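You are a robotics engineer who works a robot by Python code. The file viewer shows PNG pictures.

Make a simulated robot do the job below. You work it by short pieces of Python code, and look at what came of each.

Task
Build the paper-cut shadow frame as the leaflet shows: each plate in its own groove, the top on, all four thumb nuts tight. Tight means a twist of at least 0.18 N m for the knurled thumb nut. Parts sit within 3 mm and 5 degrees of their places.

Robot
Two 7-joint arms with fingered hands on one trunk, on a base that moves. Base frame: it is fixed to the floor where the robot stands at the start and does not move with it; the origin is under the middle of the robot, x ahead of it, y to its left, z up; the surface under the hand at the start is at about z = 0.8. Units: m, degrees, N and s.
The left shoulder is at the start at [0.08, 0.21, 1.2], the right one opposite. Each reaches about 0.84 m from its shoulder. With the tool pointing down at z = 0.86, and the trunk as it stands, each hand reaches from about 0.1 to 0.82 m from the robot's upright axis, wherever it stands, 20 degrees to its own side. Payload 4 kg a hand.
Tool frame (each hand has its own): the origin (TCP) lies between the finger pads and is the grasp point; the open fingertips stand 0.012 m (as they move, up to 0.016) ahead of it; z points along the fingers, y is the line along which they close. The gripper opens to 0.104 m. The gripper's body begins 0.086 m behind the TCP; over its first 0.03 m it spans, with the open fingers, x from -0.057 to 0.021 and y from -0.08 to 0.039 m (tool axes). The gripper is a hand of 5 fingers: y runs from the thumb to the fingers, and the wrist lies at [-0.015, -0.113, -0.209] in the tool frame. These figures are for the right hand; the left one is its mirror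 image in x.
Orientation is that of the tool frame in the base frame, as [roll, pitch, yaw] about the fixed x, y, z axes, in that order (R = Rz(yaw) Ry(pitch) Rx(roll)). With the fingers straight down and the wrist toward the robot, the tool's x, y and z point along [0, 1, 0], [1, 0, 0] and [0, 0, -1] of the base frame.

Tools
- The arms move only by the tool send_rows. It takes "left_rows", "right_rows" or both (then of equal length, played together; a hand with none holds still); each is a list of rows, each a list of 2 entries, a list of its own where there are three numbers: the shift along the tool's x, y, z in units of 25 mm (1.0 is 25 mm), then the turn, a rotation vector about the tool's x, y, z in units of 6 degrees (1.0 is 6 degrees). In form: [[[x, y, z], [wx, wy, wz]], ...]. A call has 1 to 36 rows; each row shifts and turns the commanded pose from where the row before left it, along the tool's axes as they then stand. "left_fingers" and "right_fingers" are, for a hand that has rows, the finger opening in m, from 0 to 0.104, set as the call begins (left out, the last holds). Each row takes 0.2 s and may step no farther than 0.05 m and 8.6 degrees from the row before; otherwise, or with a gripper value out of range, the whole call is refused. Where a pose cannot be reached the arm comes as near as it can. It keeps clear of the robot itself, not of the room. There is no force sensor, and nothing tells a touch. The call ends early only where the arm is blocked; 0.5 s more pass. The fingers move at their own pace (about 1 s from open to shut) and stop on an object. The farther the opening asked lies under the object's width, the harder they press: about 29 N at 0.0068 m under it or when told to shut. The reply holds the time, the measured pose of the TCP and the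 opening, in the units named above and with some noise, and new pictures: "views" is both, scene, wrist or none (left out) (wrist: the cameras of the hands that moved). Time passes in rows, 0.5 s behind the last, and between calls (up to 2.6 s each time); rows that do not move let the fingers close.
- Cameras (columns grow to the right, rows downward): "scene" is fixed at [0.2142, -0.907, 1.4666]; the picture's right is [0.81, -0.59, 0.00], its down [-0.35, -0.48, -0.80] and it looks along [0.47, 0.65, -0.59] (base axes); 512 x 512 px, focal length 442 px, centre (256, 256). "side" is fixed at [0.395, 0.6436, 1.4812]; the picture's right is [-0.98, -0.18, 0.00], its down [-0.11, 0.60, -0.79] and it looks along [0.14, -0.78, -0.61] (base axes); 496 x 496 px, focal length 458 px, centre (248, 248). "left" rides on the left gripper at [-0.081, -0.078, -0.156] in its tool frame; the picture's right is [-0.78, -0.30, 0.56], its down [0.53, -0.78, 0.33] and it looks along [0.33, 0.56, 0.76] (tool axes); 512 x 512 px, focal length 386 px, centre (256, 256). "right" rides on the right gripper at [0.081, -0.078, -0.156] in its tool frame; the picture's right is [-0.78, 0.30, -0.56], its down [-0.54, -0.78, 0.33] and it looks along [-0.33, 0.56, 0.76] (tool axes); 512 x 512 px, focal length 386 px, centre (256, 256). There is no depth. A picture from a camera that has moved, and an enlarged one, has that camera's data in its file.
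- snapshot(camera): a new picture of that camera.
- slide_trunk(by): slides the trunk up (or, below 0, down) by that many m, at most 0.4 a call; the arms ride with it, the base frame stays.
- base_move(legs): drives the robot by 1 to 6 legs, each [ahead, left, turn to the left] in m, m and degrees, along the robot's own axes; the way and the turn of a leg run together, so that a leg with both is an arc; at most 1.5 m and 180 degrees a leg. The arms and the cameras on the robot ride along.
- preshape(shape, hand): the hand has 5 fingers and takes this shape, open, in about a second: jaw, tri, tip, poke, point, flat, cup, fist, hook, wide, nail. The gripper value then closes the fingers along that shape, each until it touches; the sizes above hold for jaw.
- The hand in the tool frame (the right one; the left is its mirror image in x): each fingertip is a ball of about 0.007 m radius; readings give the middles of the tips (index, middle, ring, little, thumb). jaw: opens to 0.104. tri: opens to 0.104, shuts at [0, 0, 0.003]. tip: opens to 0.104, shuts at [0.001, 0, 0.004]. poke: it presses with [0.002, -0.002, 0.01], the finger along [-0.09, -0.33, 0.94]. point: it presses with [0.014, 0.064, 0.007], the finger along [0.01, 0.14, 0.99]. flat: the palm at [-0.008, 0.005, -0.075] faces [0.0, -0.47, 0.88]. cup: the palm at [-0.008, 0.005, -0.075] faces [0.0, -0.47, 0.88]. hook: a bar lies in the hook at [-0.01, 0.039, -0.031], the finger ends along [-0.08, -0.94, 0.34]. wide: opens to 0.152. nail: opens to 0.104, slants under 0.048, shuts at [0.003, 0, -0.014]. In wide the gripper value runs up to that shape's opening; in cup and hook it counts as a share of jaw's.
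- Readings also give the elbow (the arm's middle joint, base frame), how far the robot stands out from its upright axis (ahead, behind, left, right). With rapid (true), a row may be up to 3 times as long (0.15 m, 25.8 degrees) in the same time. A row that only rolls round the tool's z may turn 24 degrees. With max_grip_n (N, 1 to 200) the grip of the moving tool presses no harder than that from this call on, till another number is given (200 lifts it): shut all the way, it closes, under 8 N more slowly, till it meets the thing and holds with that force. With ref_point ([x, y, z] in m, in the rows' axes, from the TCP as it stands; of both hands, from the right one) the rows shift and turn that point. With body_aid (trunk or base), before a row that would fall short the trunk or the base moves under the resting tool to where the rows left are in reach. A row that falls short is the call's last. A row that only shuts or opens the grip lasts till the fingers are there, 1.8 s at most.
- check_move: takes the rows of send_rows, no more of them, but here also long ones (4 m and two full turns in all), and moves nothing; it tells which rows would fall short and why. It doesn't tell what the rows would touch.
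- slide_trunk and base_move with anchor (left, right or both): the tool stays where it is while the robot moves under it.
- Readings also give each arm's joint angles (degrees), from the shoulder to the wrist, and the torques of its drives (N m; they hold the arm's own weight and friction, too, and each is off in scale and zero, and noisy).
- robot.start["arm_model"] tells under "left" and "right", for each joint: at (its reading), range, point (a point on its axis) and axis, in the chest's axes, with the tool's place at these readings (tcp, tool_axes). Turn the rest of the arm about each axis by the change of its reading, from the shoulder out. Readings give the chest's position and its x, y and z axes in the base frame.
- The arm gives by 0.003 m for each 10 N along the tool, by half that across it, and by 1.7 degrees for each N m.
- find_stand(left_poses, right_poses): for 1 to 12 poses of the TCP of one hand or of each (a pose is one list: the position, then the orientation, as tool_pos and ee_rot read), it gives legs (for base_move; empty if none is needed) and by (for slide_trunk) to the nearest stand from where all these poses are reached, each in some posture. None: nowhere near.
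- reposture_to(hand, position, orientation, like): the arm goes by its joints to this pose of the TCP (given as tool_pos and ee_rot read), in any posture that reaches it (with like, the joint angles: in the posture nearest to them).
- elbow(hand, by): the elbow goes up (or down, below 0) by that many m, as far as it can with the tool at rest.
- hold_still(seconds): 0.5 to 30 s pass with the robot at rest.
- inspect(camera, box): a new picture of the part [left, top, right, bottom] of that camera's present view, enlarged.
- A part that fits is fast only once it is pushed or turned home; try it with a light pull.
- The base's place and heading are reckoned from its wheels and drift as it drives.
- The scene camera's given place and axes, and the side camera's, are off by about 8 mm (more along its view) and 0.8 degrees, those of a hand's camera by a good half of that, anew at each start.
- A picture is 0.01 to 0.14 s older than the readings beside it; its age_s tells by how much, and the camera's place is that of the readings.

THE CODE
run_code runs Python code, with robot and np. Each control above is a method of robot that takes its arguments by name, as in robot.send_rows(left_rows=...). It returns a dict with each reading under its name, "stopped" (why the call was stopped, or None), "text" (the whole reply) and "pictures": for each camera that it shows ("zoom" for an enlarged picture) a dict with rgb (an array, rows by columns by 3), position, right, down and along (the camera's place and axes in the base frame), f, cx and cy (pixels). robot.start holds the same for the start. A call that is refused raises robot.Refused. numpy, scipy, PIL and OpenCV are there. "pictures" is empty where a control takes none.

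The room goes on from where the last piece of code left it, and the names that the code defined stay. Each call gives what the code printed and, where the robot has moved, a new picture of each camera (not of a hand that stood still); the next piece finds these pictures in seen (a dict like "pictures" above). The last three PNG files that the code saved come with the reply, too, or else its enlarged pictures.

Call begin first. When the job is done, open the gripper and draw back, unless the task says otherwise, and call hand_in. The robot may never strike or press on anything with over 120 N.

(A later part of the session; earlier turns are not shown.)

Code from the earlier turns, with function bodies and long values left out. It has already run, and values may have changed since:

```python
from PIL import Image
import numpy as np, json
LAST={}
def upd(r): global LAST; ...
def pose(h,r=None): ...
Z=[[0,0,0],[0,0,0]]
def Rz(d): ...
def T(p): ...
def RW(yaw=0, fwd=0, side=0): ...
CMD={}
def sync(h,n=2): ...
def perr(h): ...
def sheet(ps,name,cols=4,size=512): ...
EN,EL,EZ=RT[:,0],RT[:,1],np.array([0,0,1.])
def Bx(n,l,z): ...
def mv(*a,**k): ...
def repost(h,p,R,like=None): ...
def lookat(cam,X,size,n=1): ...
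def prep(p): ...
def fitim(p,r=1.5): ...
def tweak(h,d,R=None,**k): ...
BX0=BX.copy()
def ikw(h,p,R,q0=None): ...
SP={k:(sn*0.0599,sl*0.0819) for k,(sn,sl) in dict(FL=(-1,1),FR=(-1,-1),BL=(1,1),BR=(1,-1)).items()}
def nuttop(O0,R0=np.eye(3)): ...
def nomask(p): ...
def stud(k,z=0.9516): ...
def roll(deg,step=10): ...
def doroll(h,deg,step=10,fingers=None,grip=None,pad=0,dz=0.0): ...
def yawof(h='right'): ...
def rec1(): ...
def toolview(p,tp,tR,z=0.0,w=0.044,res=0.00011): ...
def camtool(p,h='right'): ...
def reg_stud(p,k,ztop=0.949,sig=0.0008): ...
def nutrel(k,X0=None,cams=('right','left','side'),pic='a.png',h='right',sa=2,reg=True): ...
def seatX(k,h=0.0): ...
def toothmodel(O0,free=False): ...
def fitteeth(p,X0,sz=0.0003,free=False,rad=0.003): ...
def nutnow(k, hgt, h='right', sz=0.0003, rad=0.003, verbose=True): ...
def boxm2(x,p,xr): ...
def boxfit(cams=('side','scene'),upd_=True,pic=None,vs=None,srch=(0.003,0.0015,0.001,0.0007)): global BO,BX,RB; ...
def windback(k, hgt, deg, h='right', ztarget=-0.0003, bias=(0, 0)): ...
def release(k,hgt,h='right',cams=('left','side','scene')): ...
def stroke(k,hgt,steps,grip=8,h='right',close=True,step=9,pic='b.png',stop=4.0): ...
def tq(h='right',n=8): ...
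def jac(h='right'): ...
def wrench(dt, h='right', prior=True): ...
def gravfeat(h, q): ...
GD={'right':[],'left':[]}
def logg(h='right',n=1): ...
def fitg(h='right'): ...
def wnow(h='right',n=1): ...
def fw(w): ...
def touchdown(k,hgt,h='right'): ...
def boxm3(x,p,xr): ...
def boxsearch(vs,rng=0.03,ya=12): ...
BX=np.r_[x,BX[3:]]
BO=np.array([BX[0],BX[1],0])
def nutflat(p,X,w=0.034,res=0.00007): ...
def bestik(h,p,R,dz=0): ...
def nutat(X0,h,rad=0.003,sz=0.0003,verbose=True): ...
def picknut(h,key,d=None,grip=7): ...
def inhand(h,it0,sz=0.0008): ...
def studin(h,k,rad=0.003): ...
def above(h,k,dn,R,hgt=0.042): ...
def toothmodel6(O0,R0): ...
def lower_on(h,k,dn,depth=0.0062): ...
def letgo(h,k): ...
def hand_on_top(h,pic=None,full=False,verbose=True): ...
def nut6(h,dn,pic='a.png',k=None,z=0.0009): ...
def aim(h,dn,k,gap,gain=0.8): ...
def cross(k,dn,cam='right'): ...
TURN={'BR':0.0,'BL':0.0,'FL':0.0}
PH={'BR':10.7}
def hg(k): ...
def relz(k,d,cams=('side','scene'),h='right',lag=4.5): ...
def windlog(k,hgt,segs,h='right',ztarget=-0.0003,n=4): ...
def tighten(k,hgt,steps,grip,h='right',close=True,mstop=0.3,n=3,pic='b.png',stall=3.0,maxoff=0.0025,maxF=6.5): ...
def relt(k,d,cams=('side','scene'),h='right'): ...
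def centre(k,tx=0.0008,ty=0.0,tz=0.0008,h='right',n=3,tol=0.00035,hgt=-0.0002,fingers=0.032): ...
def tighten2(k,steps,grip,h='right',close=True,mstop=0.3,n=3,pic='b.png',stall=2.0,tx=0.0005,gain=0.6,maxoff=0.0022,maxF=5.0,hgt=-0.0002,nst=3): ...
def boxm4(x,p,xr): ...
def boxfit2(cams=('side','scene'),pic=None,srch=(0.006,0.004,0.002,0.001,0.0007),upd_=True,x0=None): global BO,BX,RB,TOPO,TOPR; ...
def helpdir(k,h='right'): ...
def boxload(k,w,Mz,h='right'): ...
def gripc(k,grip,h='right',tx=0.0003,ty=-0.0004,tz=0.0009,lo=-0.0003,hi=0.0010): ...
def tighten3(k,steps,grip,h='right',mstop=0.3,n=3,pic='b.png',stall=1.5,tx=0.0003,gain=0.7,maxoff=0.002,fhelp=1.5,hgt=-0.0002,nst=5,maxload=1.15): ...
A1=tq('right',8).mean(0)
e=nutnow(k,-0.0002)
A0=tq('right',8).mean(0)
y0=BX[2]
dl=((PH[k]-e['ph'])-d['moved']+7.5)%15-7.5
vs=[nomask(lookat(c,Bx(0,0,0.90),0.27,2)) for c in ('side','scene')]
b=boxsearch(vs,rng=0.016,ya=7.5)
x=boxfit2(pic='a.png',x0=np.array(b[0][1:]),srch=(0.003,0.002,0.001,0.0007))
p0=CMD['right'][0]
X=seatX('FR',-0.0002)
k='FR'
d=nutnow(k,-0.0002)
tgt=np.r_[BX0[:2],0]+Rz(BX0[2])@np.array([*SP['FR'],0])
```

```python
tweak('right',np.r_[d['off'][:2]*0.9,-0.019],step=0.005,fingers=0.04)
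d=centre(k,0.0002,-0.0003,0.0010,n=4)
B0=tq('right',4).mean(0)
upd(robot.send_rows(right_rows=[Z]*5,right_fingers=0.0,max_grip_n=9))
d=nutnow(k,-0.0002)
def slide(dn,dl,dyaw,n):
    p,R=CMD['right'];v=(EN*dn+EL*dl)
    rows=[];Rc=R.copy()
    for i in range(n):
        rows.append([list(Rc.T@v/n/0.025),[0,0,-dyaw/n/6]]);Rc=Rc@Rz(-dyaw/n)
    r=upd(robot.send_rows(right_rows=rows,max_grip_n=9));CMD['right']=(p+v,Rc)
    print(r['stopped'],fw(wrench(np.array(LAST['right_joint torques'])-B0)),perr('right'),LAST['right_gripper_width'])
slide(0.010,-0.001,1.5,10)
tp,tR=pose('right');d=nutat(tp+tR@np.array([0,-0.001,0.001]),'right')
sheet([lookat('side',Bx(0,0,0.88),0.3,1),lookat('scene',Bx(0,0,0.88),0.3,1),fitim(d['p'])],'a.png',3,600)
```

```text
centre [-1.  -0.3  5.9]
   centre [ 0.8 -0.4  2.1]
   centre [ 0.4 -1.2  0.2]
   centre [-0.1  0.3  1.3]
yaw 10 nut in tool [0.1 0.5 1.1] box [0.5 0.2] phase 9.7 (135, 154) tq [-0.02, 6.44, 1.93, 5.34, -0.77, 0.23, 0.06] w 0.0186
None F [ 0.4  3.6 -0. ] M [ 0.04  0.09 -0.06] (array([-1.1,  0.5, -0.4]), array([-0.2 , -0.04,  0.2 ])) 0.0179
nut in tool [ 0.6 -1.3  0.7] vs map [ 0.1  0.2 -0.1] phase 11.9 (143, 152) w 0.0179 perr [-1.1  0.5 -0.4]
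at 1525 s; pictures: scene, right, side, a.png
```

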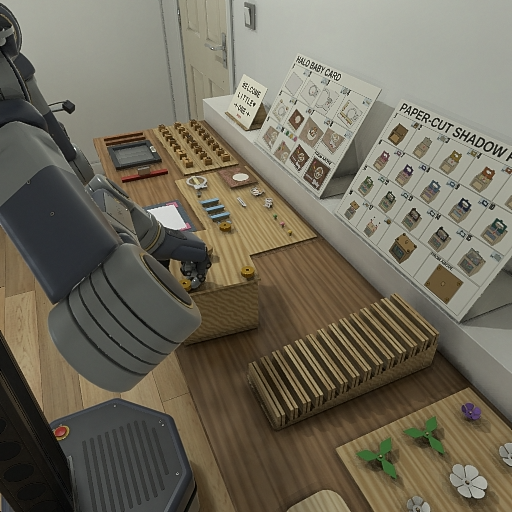

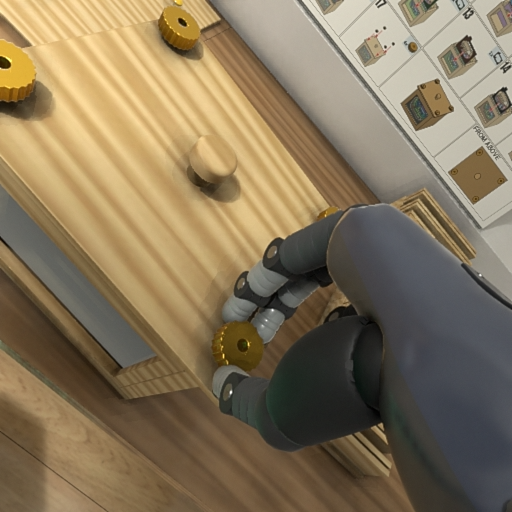

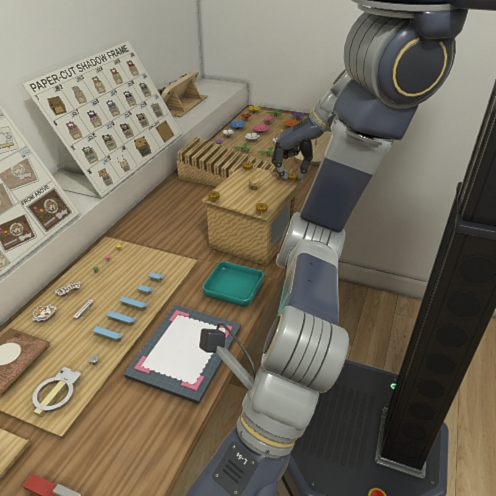

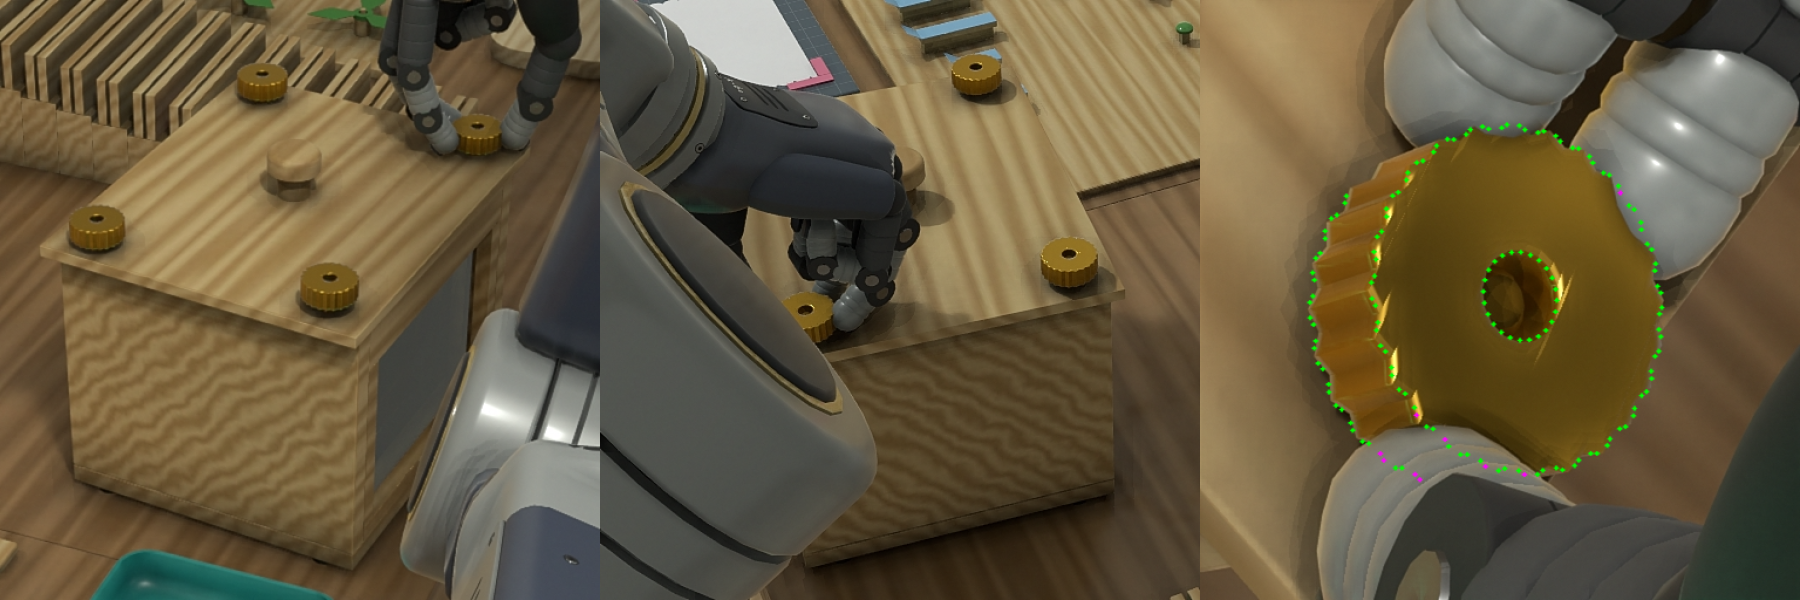

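```python
slide(0.014,-0.002,3.0,12)
slide(0.013,-0.002,3.0,12)
tweak('right',-EN*0.0015,step=0.002)
upd(robot.send_rows(right_rows=[Z]*3,right_fingers=0.042))
tp,tR=pose('right');e=nutat(tp+tR@np.array([0,-0.0005,0.001]),'right',rad=0.0045)
tweak('right',[0,0,0.04],step=0.005)
yg=BX[2]+((e['ph']-9.7)%15)
x0=np.r_[(e['X']-Rz(yg)@np.array([*SP['FR'],0]))[:2],yg];print(x0)
x=boxfit2(pic='a.png',x0=x0,srch=(0.004,0.003,0.002,0.001,0.0007))
for s in(1,-1): print(np.round(T(Bx(-0.076,s*0.0878,0.8)),4))
print('from start',np.round(T(BO-np.r_[BX0[:2],0])*1e3,1),BX[2]-BX0[2], 'FR phase in box',(e['ph']-BX[2])%15,(9.85+19.97)%15)
```

```text
None F [0.7 5.7 0.5] M [ 0.07  0.12 -0.06] (array([-0.3,  0. ,  0.3]), array([-0.05, -0.22,  0.3 ])) 0.0169
None F [1.7 7.4 2.9] M [ 0.09  0.12 -0.02] (array([-1.8, -1.2, -1.2]), array([-0.22,  0.04, -0.  ])) 0.0162
nut in tool [-0.1 -2.5  1.1] vs map [-1.5 -0.5 -0.1] phase 3.2 (148, 154) w 0.0414 perr [ 0.   1.1 -0.6]
[  0.5588  -0.2716 -11.4975]
box shift [21.3  7. ] yaw 8.16 [(345, 633), (223, 633)] [0.05 0.06 0.04] table [ 0.5994 -0.1659  0.    ] -11.8
[ 0.5253 -0.0765  0.8   ]
[ 0.5216 -0.2521  0.8   ]
from start [ 3.8 -6.8  0. ] -3.1608458137718376 FR phase in box 14.982539286992445 14.82
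at 1535 s; pictures: scene, right, side, a.png
```

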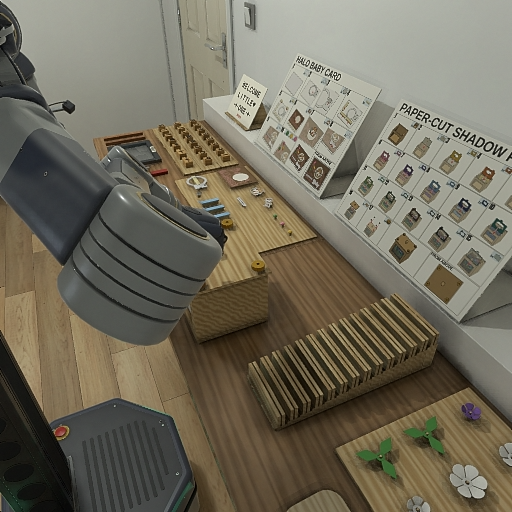

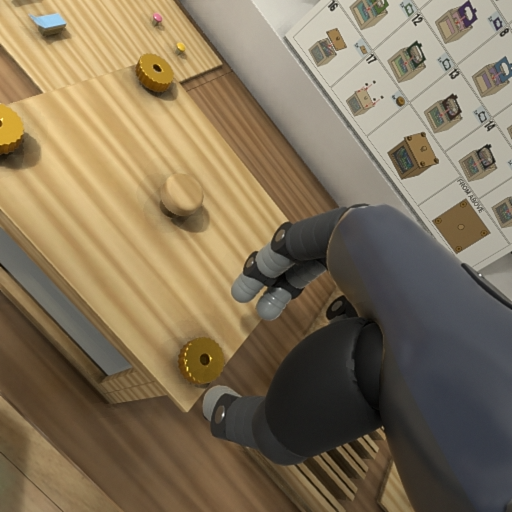

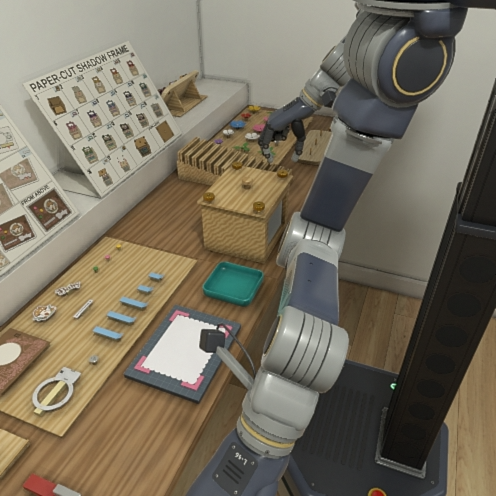

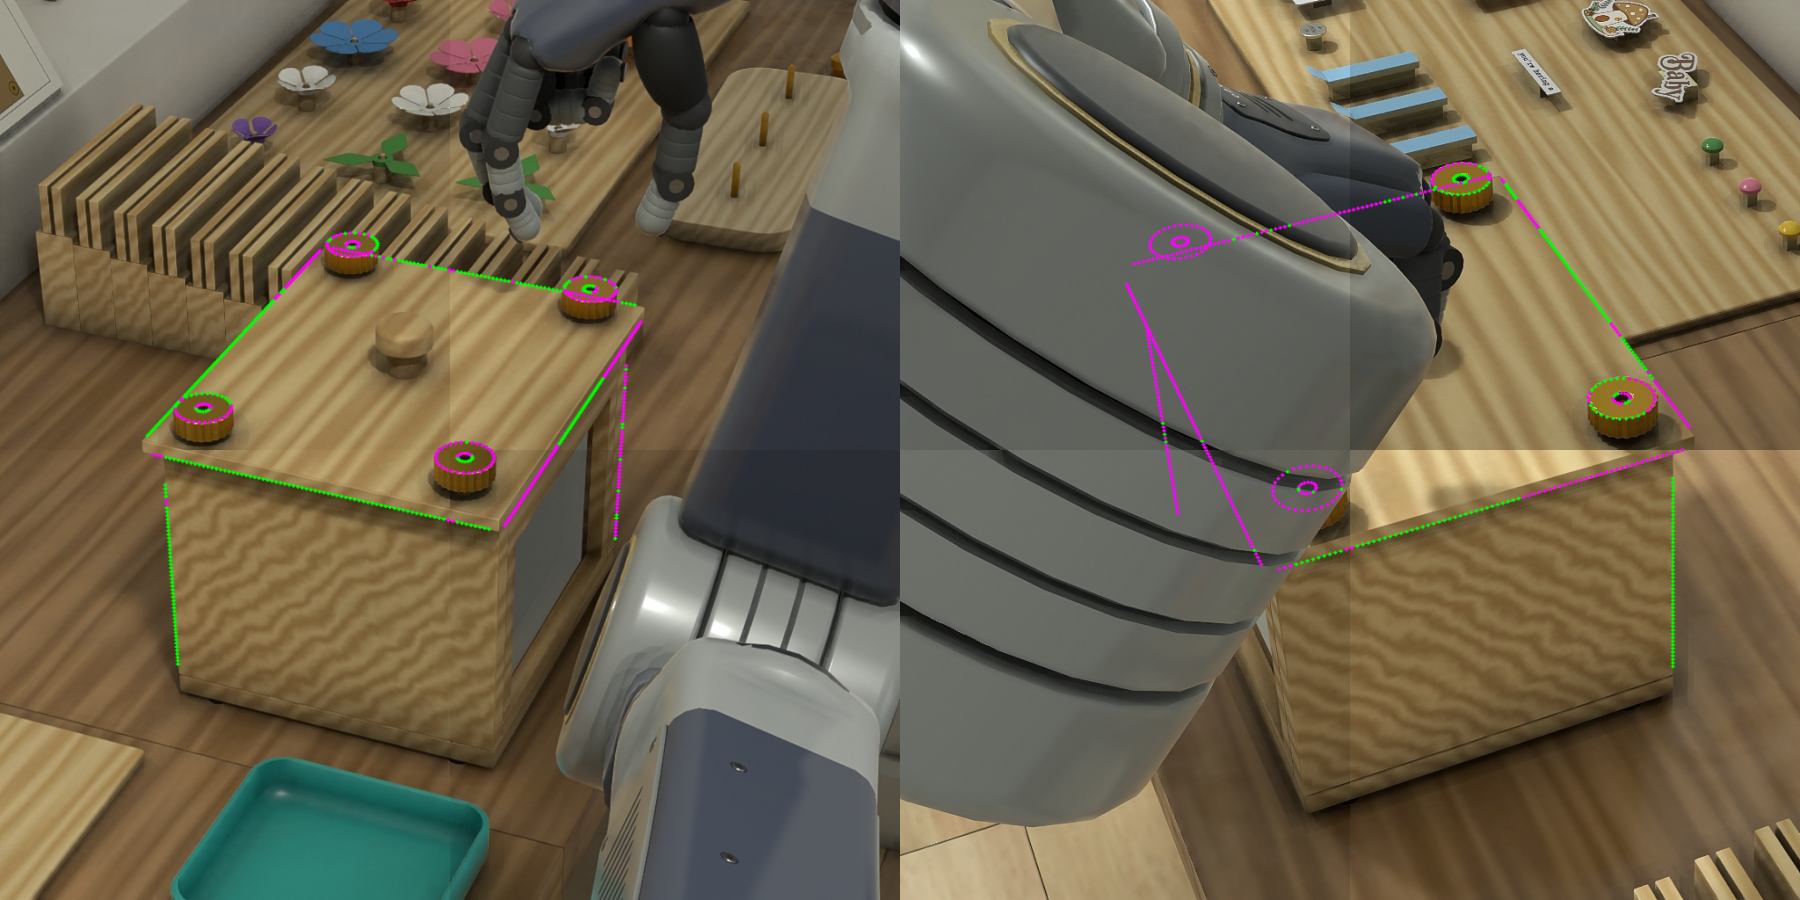

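```python
k='FL';X=seatX(k,0.0028)
sync('right');p0=CMD['right'][0]
mv('right',(np.r_[p0[:2],1.01],RW(30)),fingers=0.04)
mv('right',(np.r_[X[:2],1.01],RW(90)))
print(LAST['right_joint angles'],LAST['right_elbow'],LAST['left_elbow'],LAST['chest position'])
for a in (-125,90):
    n=int(abs(a)/10)+1
    print(a,robot.check_move(right_rows=[[[0,0,0],[0,0,a/n/6]]]*n)['text'][:200])
mv('right',(X+EZ*0.025,RW(90)))
GD['right']=[];logg('right',3)
for i in range(4):
    doroll('right',-30,8); logg('right',3); print(round(yawof('right')),LAST['right_joint angles'],perr('right')[0],LAST['chest position'])
d=nutnow(k,0.0028)
```

```text
[10.7, 113.0, -141.0, 112.6, 45.5, 2.5, 49.8] [0.4846, -0.4707, 1.467] [0.3962, 0.0688, 1.0432] [0.201, -0.1381, 1.3348]
-125 every row is in reach
right fingertips at the last pose, as now bent (base frame): [[0.496, -0.201, 1.007], [0.489, -0.185, 1.007], [0.513, -0.156, 1.067], [0.509, -0.145, 1.073], [0.544, -0.17, 1.008
90 every row is in reach
right fingertips at the last pose, as now bent (base frame): [[0.545, -0.178, 1.007], [0.542, -0.196, 1.007], [0.506, -0.205, 1.067], [0.502, -0.217, 1.073], [0.489, -0.177, 1.00
120 [3.4, 108.2, -146.6, 97.5, 8.2, 27.0, 64.1] [ 2.  -0.7  0.7] [0.2019, -0.138, 1.3368]
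150 [1.5, 101.3, -137.6, 85.3, -18.6, 50.3, 64.7] [-0.4 -0.6  0.1] [0.202, -0.1379, 1.3373]
180 [-3.5, 94.5, -128.0, 75.9, -36.9, 71.4, 55.3] [ 0.7 -1.1  1.5] [0.202, -0.1378, 1.3371]
-150 [-12.9, 93.7, -128.0, 71.4, -45.5, 83.5, 37.7] [ 0.5 -1.3  1.3] [0.202, -0.1375, 1.3371]
yaw -150 nut in tool [-2.   0.7 25.9] box [-1.7  1.4] phase 8.9 (130, 154) tq [0.07, 13.7, 3.21, -0.15, 0.62, 0.72, 0.0] w 0.0398
at 1550 s; pictures: scene, right, side, 5593_zoom.png
```

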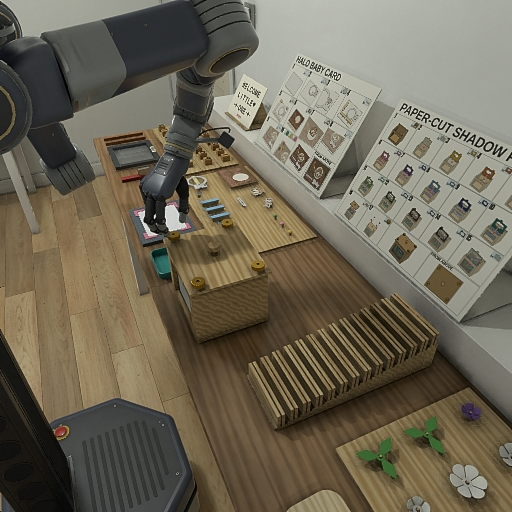

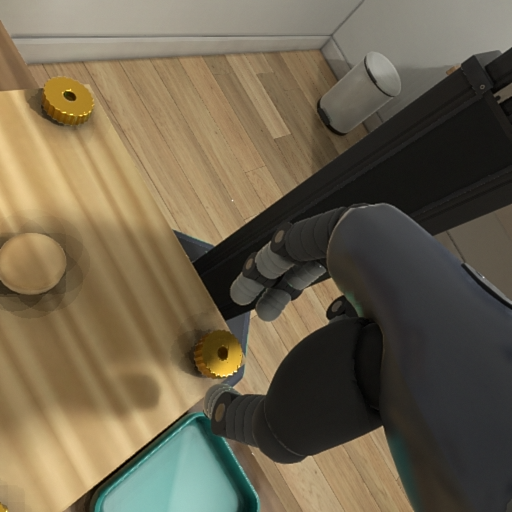

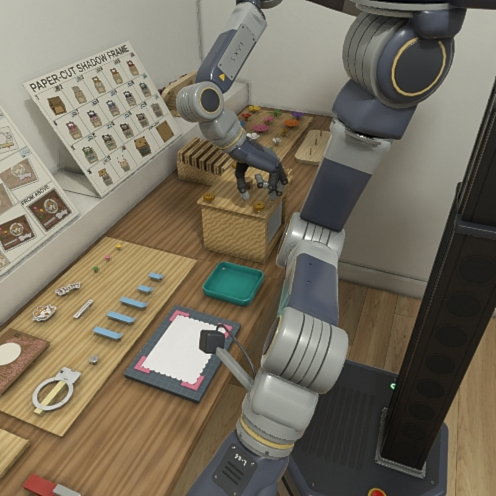

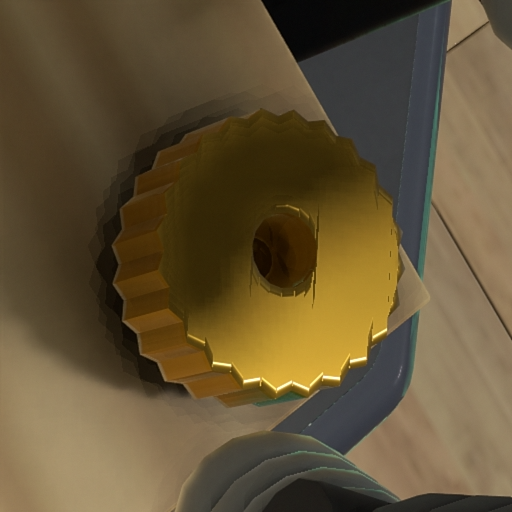

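```python
mv('right',(np.r_[X[:2],1.08],CMD['right'][1]))
print([ (j['range']) for j in robot.start['arm_model']['right']['joints']] if 'joints' in robot.start['arm_model']['right'] else robot.start['arm_model']['right'])
```

```text
{'at': [71.9, 71.93, -28.78, 103.56, 68.24, -115.38, 6.69], 'range': [[-107.0, 107.0], [-66.0, 124.0], [-147.0, 147.0], [2.0, 147.0], [-164.0, 164.0], [-115.0, 115.0], [-172.0, 172.0]], 'point': [[0.0771, -0.2076, 0.0707], [0.0773, -0.2077, 0.0007], [0.1039, -0.2891, -0.027], [0.1553, -0.4769, -0.1084], [0.1907, -0.4484, -0.0215], [0.2837, -0.4264, 0.1588], [0.326, -0.4266, 0.103]], 'axis': [[0.0023, -0.0019, -1.0], [-0.9505, -0.3106, -0.0016], [0.296, -0.9043, -0.3077], [-0.7878, -0.4133, 0.4567], [0.4557, 0.1078, 0.8836], [0.0928, -0.993, 0.0733], [0.6046, -0.0023, -0.7966]], 'slides': [False, False, False, False, False, False, False], 'tcp': [0.3979, -0.412, -0.0501], 'tool_axes': [[0.0, 1.0, -0.0029], [1.0, 0.0, 0.0035], [0.0035, -0.0029, -1.0]]}
at 1552 s; pictures: scene, right, side
```

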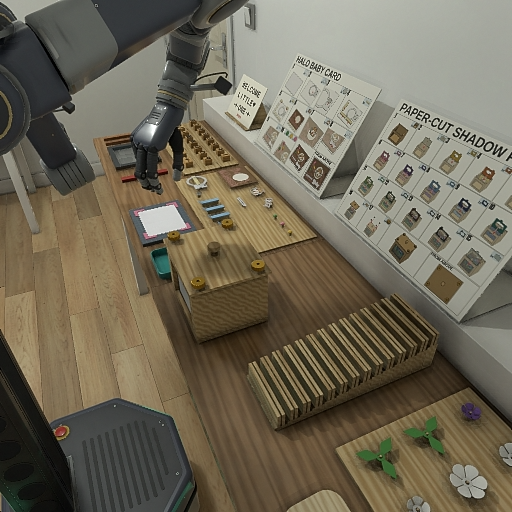

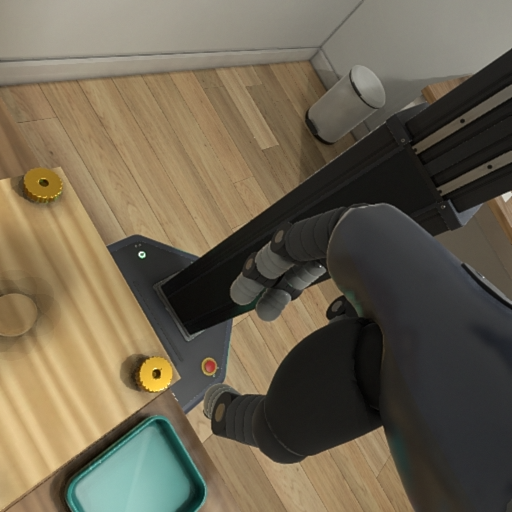

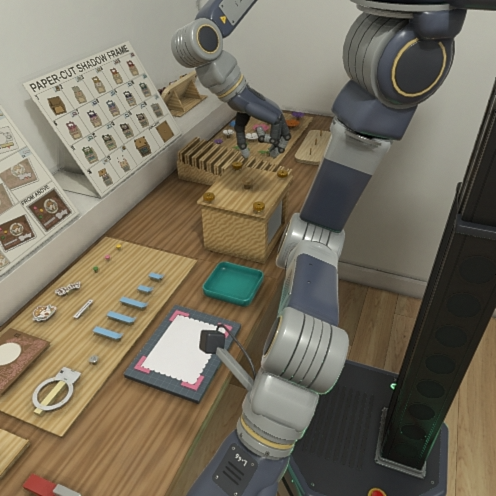

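```python
for q0 in ([0,76,-102,75,108,-98,-150],[5,65,-90,75,100,-105,-140]):
    q=np.array(q0,float)
    for yw in range(200,-21,-20):
        q,e,mg,P=ikw('right',X,RW(yw),q)
        print(yw,np.round(q).astype(int),round(e,4),round(mg),np.round(T(P[3]),2))
    print()
print(T(np.r_[LAST['robot x, y, heading'][:2],0]))
```

```text
200 [  -2   71  -99   69  104  -97 -127] 0.0 18 [ 0.59 -0.32  1.24]
180 [   5   66  -95   73  103  -92 -113] 0.0 23 [ 0.57 -0.35  1.22]
160 [ 14  62 -92  79 100 -86 -97] 0.0 29 [ 0.55 -0.39  1.2 ]
140 [ 23  56 -90  86  92 -79 -80] 0.0 36 [ 0.52 -0.42  1.17]
120 [ 32  49 -91  94  82 -73 -62] 0.0 42 [ 0.48 -0.44  1.14]
100 [ 41  41 -93 103  66 -70 -44] 0.0 44 [ 0.44 -0.45  1.11]
80 [ 51  33 -99 110  48 -68 -24] 0.0 37 [ 0.39 -0.45  1.09]
60 [  54   35 -109  116   29  -64    7] 0.0 31 [ 0.39 -0.46  1.09]
40 [  47   37 -114  118   11  -70   40] 0.0 29 [ 0.41 -0.46  1.1 ]
20 [  41   29 -112  117   -4  -84   59] 0.0 30 [ 0.4  -0.42  1.08]
0 [  39    8 -103  113  -25  -94   60] 0.0 21 [ 0.32 -0.35  1.04]
-20 [ 48 -36 -86 106 -64 -76  49] 0.0 30 [ 0.17 -0.19  1.09]

200 [  -2   71  -99   69  104  -97 -127] 0.0 18 [ 0.59 -0.32  1.24]
180 [   5   66  -95   73  103  -92 -113] 0.0 23 [ 0.57 -0.35  1.22]
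160 [ 14  62 -92  79 100 -86 -97] 0.0 29 [ 0.55 -0.39  1.2 ]
140 [ 23  56 -90  86  92 -79 -80] 0.0 36 [ 0.52 -0.42  1.17]
120 [ 32  49 -91  94  82 -73 -62] 0.0 42 [ 0.48 -0.44  1.14]
100 [ 41  41 -93 103  66 -70 -44] 0.0 44 [ 0.44 -0.45  1.11]
80 [ 51  33 -99 110  48 -68 -24] 0.0 37 [ 0.39 -0.45  1.09]
60 [  54   35 -109  116   29  -64    7] 0.0 31 [ 0.39 -0.46  1.09]
40 [  47   37 -114  118   11  -70   40] 0.0 29 [ 0.41 -0.46  1.1 ]
20 [  41   29 -112  117   -4  -84   59] 0.0 30 [ 0.4  -0.42  1.08]
0 [  39    8 -103  113  -25  -94   60] 0.0 21 [ 0.32 -0.35  1.04]
-20 [ 48 -36 -86 106 -64 -76  49] 0.0 30 [ 0.17 -0.19  1.09]

[ 0.2202 -0.1009  0.    ]
at 1552 s; pictures: none, as the robot has not moved
```

```python
mv('right',(np.r_[X[:2],1.12],RW(195)))
r=repost('right',np.r_[X[:2],1.12],RW(195),like=[0,85,-90,70,95,-100,-125])
print(LAST['right_joint angles'],LAST['right_elbow'],LAST['chest position'],perr('right'))
mv('right',(X+EZ*0.03,RW(200)),fingers=0.04)
print(LAST['right_joint angles'],LAST['right_elbow'],LAST['chest position'],perr('right'))
```

```text
[1.4, 89.3, -90.0, 79.1, 122.9, -105.9, -112.6] [0.5288, -0.4438, 1.3353] [0.2013, -0.137, 1.3344] (array([-0.2,  1. ,  0.1]), array([-0.07, -0.12,  0.1 ]))
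[-2.1, 76.8, -101.6, 72.6, 110.8, -96.3, -125.1] [0.5272, -0.4237, 1.2689] [0.2014, -0.1369, 1.3334] (array([-0.3,  0.3, -1.7]), array([-0.12, -0.26,  0.  ]))
at 1559 s; pictures: scene, right, side
```

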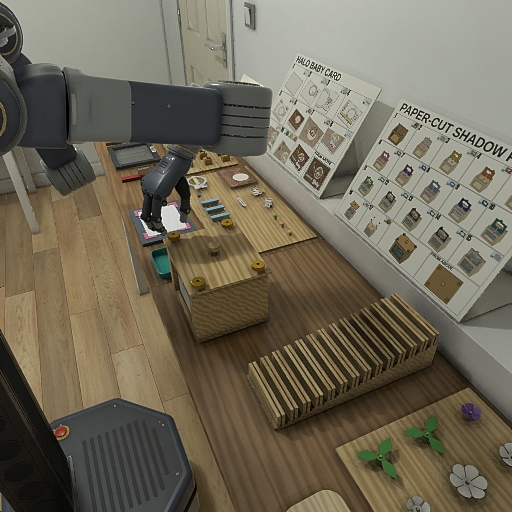

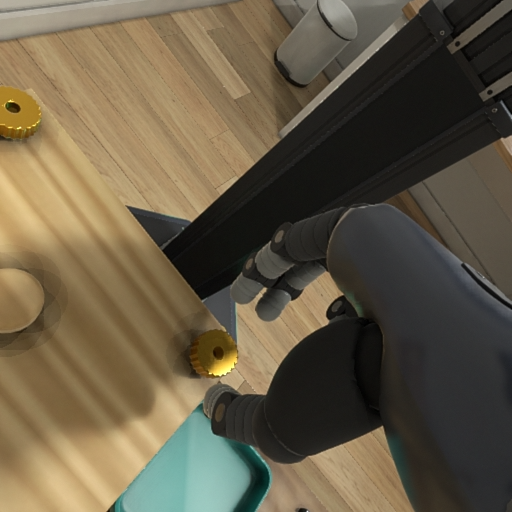

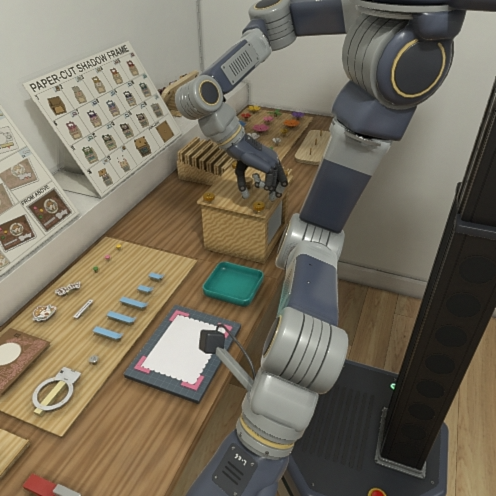

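```python
GD['right']=[];logg('right',3)
for sgn in (1,-1):
    for i in range(5):
        doroll('right',sgn*38,10); logg('right',2); print(round(yawof('right')),LAST['right_joint angles'],perr('right')[0],np.round(T(np.array(LAST['right_elbow'])),2))
d=nutnow(k,0.0028)
```

```text
162 [12.3, 73.6, -100.2, 81.1, 112.7, -80.4, -97.5] [-0.6 -2.1 -1.3] [ 0.58 -0.39  1.26]
124 [27.0, 72.8, -104.5, 95.9, 104.8, -57.4, -64.3] [ 0.5 -0.2 -1.2] [ 0.55 -0.46  1.25]
86 [34.3, 75.7, -112.8, 111.8, 70.5, -38.3, -4.7] [ 0.   0.1 -0.6] [ 0.53 -0.49  1.27]
48 [38.0, 54.8, -110.6, 121.7, 24.3, -65.8, 46.0] [-0.5  0.2  1.7] [ 0.48 -0.48  1.17]
10 [23.4, 37.1, -102.2, 119.0, 0.8, -99.1, 75.3] [-0.2 -0.7 -0.5] [ 0.46 -0.4   1.1 ]
48 [38.4, 54.4, -110.9, 121.3, 24.1, -65.4, 45.6] [ 0.6  0.1 -0.5] [ 0.48 -0.48  1.17]
86 [33.8, 76.5, -114.2, 111.7, 69.4, -36.4, -3.1] [ 0.4  0.7 -1.2] [ 0.53 -0.49  1.28]
124 [26.0, 75.6, -106.7, 96.1, 107.5, -54.8, -64.7] [-0.3  0.  -0.2] [ 0.56 -0.46  1.27]
162 [12.1, 75.0, -101.8, 81.1, 114.5, -78.9, -98.0] [-0.3 -0.1 -0.2] [ 0.58 -0.39  1.26]
-160 [-2.1, 77.6, -102.6, 72.5, 112.0, -95.8, -125.3] [ 0.3 -0.8  0.4] [ 0.59 -0.32  1.27]
yaw -160 nut in tool [-1.6  0.6 30.3] box [-1.1  1.1] phase 8.7 (133, 154) tq [-0.13, 12.77, 3.7, 1.08, 0.84, -0.43, 0.0] w 0.0398
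at 1577 s; pictures: scene, side, 5626_zoom.png
```

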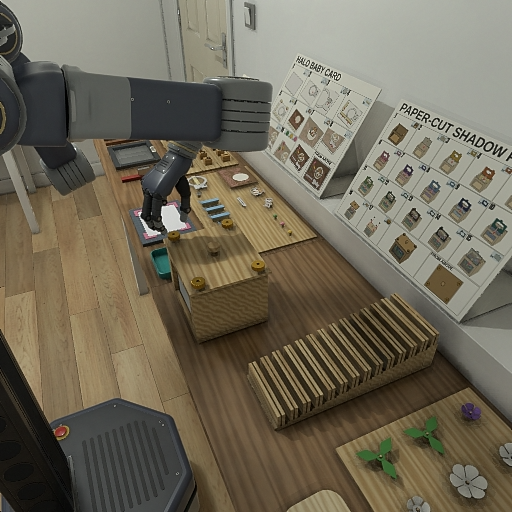

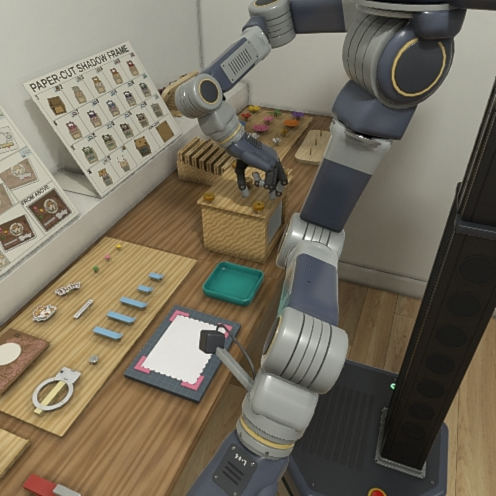

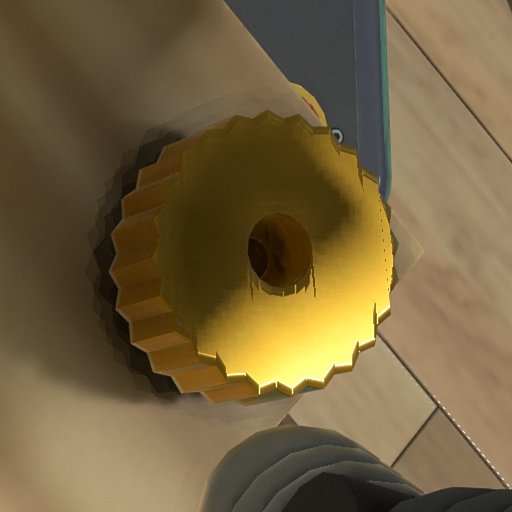

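```python
tweak('right',np.r_[d['off'][:2]*0.8,-0.026],step=0.005)
d=centre(k,0.0002,0.0,0.0,hgt=0.0028,n=4);logg('right',2)
m=nutrel(k,seatX(k,0.0028),cams=('side','scene'),reg=False,sa=0.3,pic=None)
PH[k]=d['ph']
ST=[10,37.5,37.5,37.5,37.5,32]
d=stroke(k,0.0028,ST,stop=6.8,step=7.5)
e,m=relz(k,d,cams=('side',))
```

```text
centre [-0.4  0.3  3.8]
   centre [ 0.3 -0.4  1.2]
   centre [0.3 0.1 0.4]
yaw -160 nut-seat [-0.1  0.   3.3] n [0.  0.1] inhand [ 2.1 -1.3  0.2] [87, 72] tcp [-2.   1.5  3.5] tq [0.78, -0.45, -0.03] w 0.033
yaw -160 nut in tool [ 0.4  0.1 -0. ] box [ 0.  -0.4] phase 8.8 (146, 154) tq [-0.3, 12.1, 3.15, 1.68, 0.91, -0.63, 0.02] w 0.0187
  yaw -170 turned 10.0: lag 5.0, moved 5.0 (mod 15) it [0.2 0.3 0.1] 147 [-1.07, 12.45, 4.46, 1.8, 1.27, -0.53, 0.04] 0.0186
  yaw 152 turned 37.5: lag -2.3, moved -5.2 (mod 15) it [ 0.7 -0.1 -0.3] 143 [-0.66, 10.6, 3.55, 3.0, 1.16, -0.45, 0.17] 0.019
  yaw 115 turned 37.5: lag 0.7, moved 6.8 (mod 15) it [ 0.8 -0.1 -0.5] 140 [-0.06, 9.93, 3.68, 4.26, 1.07, -0.04, 0.17] 0.019
  yaw 77 turned 37.5: lag 1.0, moved 6.5 (mod 15) it [0.4 0.4 0. ] 138 [-0.4, 7.06, 3.68, 5.42, 0.55, 1.01, 0.19] 0.019
  yaw 40 turned 37.5: lag -0.6, moved -6.9 (mod 15) it [0.5 1.  1. ] 129 [-0.92, 4.42, 2.94, 6.23, -0.07, 1.02, 0.04] 0.0189
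  yaw 8 turned 32.0: lag 0.7, moved 1.3 (mod 15) it [0.3 0.9 0.7] 131 [-1.36, 3.06, 1.61, 5.4, -0.54, 1.16, 0.09] 0.0189
Traceback (most recent call last):
  File "code182", line 6, in relz
    e=nutnow(k,hgt,h)
  File "code132", line 4, in nutnow
    X0=seatX(k,hgt);p=nomask(lookat(h,X0-EZ*0.003,0.045,1));X,r,info=fitteeth(p,X0,sz,rad=rad)
                                                                     ~~~~~~~~^^^^^^^^^^^^^^^^^
  File "code130", line 24, in fitteeth
    x,sd,info=edgefit(toothmodel(X1,free),[0,0,0,best[3]]+(list(TP) if free else []),[.001,.001,sz,3]+([.0005]*3 if free else []),[p],searches=(0.0007,0.0005,0.0004),sp_=0.001,thr=0.05)
              ~~~~~~~^^^^^^^^^^^^^^^^^^^^^^^^^^^^^^^^^^^^^^^^^^^^^^^^^^^^^^^^^^^^^^^^^^^^^^^^^^^^^^^^^^^^^^^^^^^^^^^^^^^^^^^^^^^^^^^^^^^^^^^^^^^^^^^^^^^^^^^^^^^^^^^^^^^^^^^^^^^^^^^^^^^^
  File "code24", line 48, in edgefit
    P,_=segpts(model(x,p,x),ns);e=((proj(p,P)-tg)*nn).sum(1)/sc;p['fit']=(proj(p,P),tg,ok&(abs(e)<0.0004));info.append((int(p['fit'][2].sum()),len(e)))
                                    ~~~~~~~~~^~~
ValueError: operands could not be broadcast together with shapes (152,2) (154,2)
at 1592 s; pictures: scene, right, side, b.png
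```

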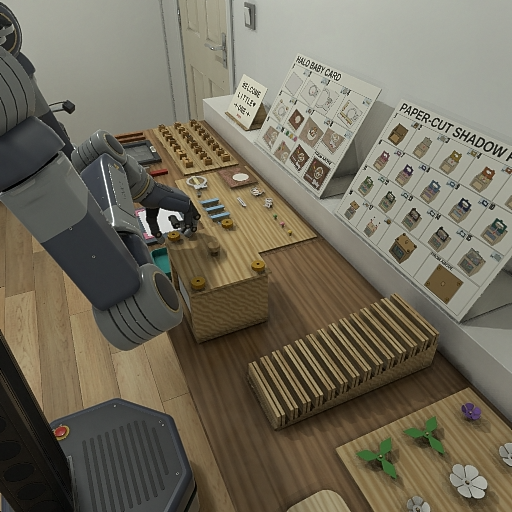

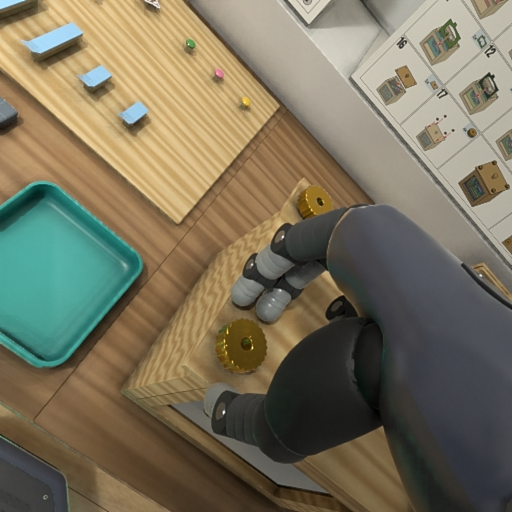

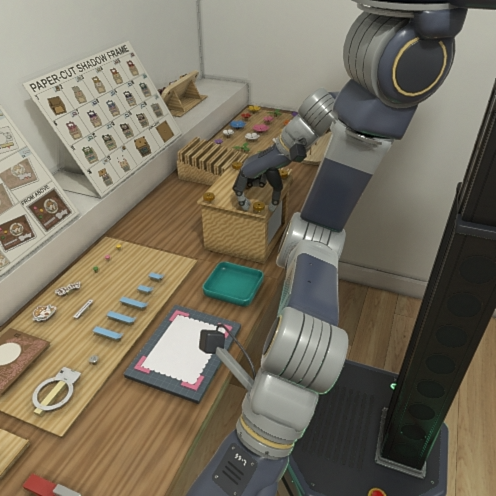

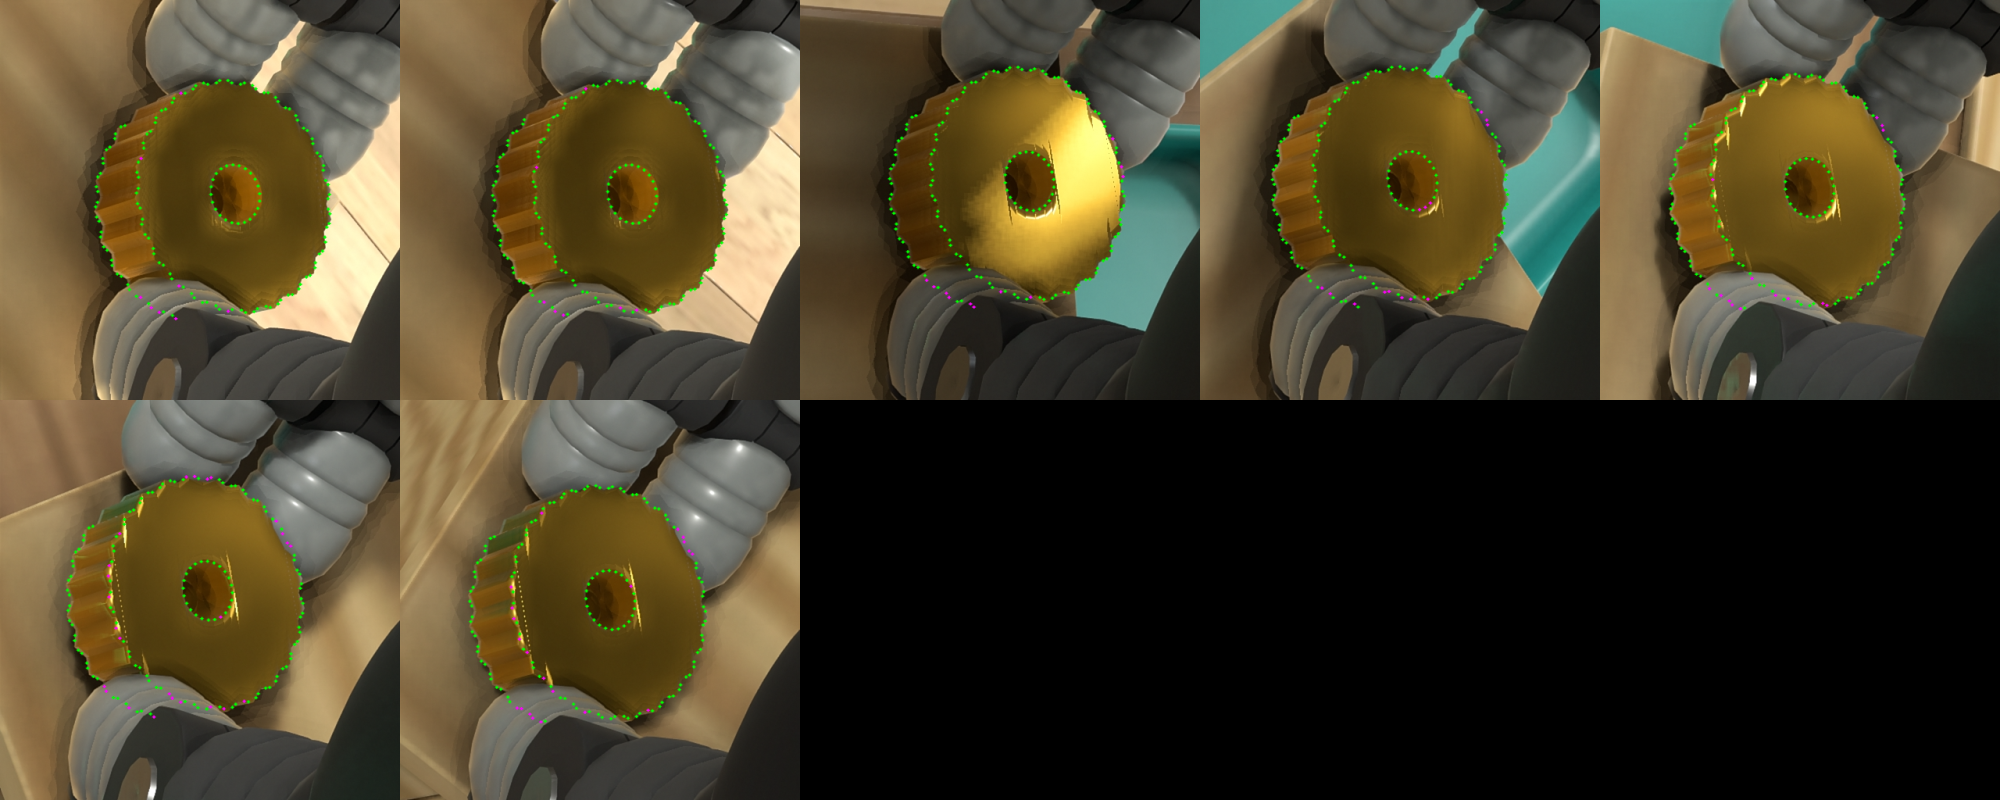

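```python
if '_ft' not in globals(): _ft=fitteeth
def fitteeth(p,X0,sz=0.0003,free=False,rad=0.003):
    for i in range(6):
        try: return _ft(p,X0+np.r_[np.random.randn(2)*0.0002*(i>0),0],sz,free,rad)
        except ValueError as ex: err=ex
    raise err
e,m=relz(k,d,cams=('side',))
d=windlog(k,hg(k),[100,46,46],ztarget=-0.0002,n=2)
d=stroke(k,hg(k),ST,stop=6.8,step=7.5,pic=None)
e,m=relz(k,d,cams=('side',))
```

```text
yaw 8 nut in tool [-0.6  0.8  0.5] box [ 0.9 -0.5] phase 1.3 (145, 152) tq [-0.19, 3.94, 1.62, 5.43, -0.66, 0.3, 0.01] w 0.0393
turned 187.4 (hand 192.0), total 187.4
yaw 8 nut-seat [-0.4  0.3  2.5] n [-0.1  0.1] inhand [-0.6  0.   0.8] [68] tcp [-0.5  0.9  3.3] tq [-0.66, 0.3, 0.01] w 0.0393
yaw -160 nut in tool [ 0.9 -0.3  1.5] box [ 0.6 -0.7] phase 1.3 (154, 154) tq [0.3, 13.1, 3.83, 1.39, 0.76, -0.46, 0.0] w 0.0393
yaw -160 nut in tool [-0.5  0.4  0.3] box [-0.6  0.3] phase 1.2 (148, 154) tq [-0.1, 12.4, 4.05, 1.17, 0.77, -0.52, 0.01] w 0.0335
yaw -160 nut in tool [-0.4  0.3  0.2] box [-0.4  0.2] phase 1.3 (145, 154) tq [-0.11, 12.92, 3.97, 1.02, 0.85, -0.5, 0.01] w 0.0171
  yaw -170 turned 10.0: lag 1.9, moved -6.9 (mod 15) it [-0.3  0.6  0. ] 146 [-0.15, 12.2, 4.28, 1.83, 0.97, 0.05, 0.01] 0.0166
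  yaw 153 turned 37.5: lag 0.2, moved 7.3 (mod 15) it [-0.3  0.6  0.6] 144 [-0.47, 11.24, 5.41, 2.57, 1.12, 0.16, 0.08] 0.0165
  yaw 115 turned 37.5: lag 0.9, moved 6.6 (mod 15) it [-0.5  0.5  0.6] 144 [-0.23, 9.77, 5.26, 3.46, 0.85, 0.72, -0.01] 0.0161
  yaw 77 turned 37.5: lag 1.0, moved 6.5 (mod 15) it [-0.6  0.9  0.4] 141 [-0.31, 8.89, 3.93, 3.97, 0.19, 0.76, 0.04] 0.0166
  yaw 40 turned 37.5: lag -3.0, moved -4.5 (mod 15) it [-0.1  0.7  0.8] 135 [-0.21, 6.14, 3.85, 5.19, -0.78, 0.6, 0.07] 0.0162
  yaw 8 turned 32.0: lag 1.0, moved 1.0 (mod 15) it [0.2 0.2 0. ] 137 [-0.22, 5.39, 2.27, 5.29, -1.11, 0.4, 0.04] 0.0162
yaw 8 nut in tool [0.1 1.1 1.2] box [1.  0.2] phase 6.6 (142, 154) tq [0.18, 4.68, 2.03, 5.28, -0.68, 0.32, 0.03] w 0.0373
turned 189.7 (hand 192.0), total 377.1
yaw 8 nut-seat [-0.2  0.2  1.9] n [-0.1  0.1] inhand [0.  0.7 1.1] [65] tcp [-0.9  0.1  3. ] tq [-0.68, 0.32, 0.03] w 0.0373
at 1611 s; pictures: scene, side, a.png
```

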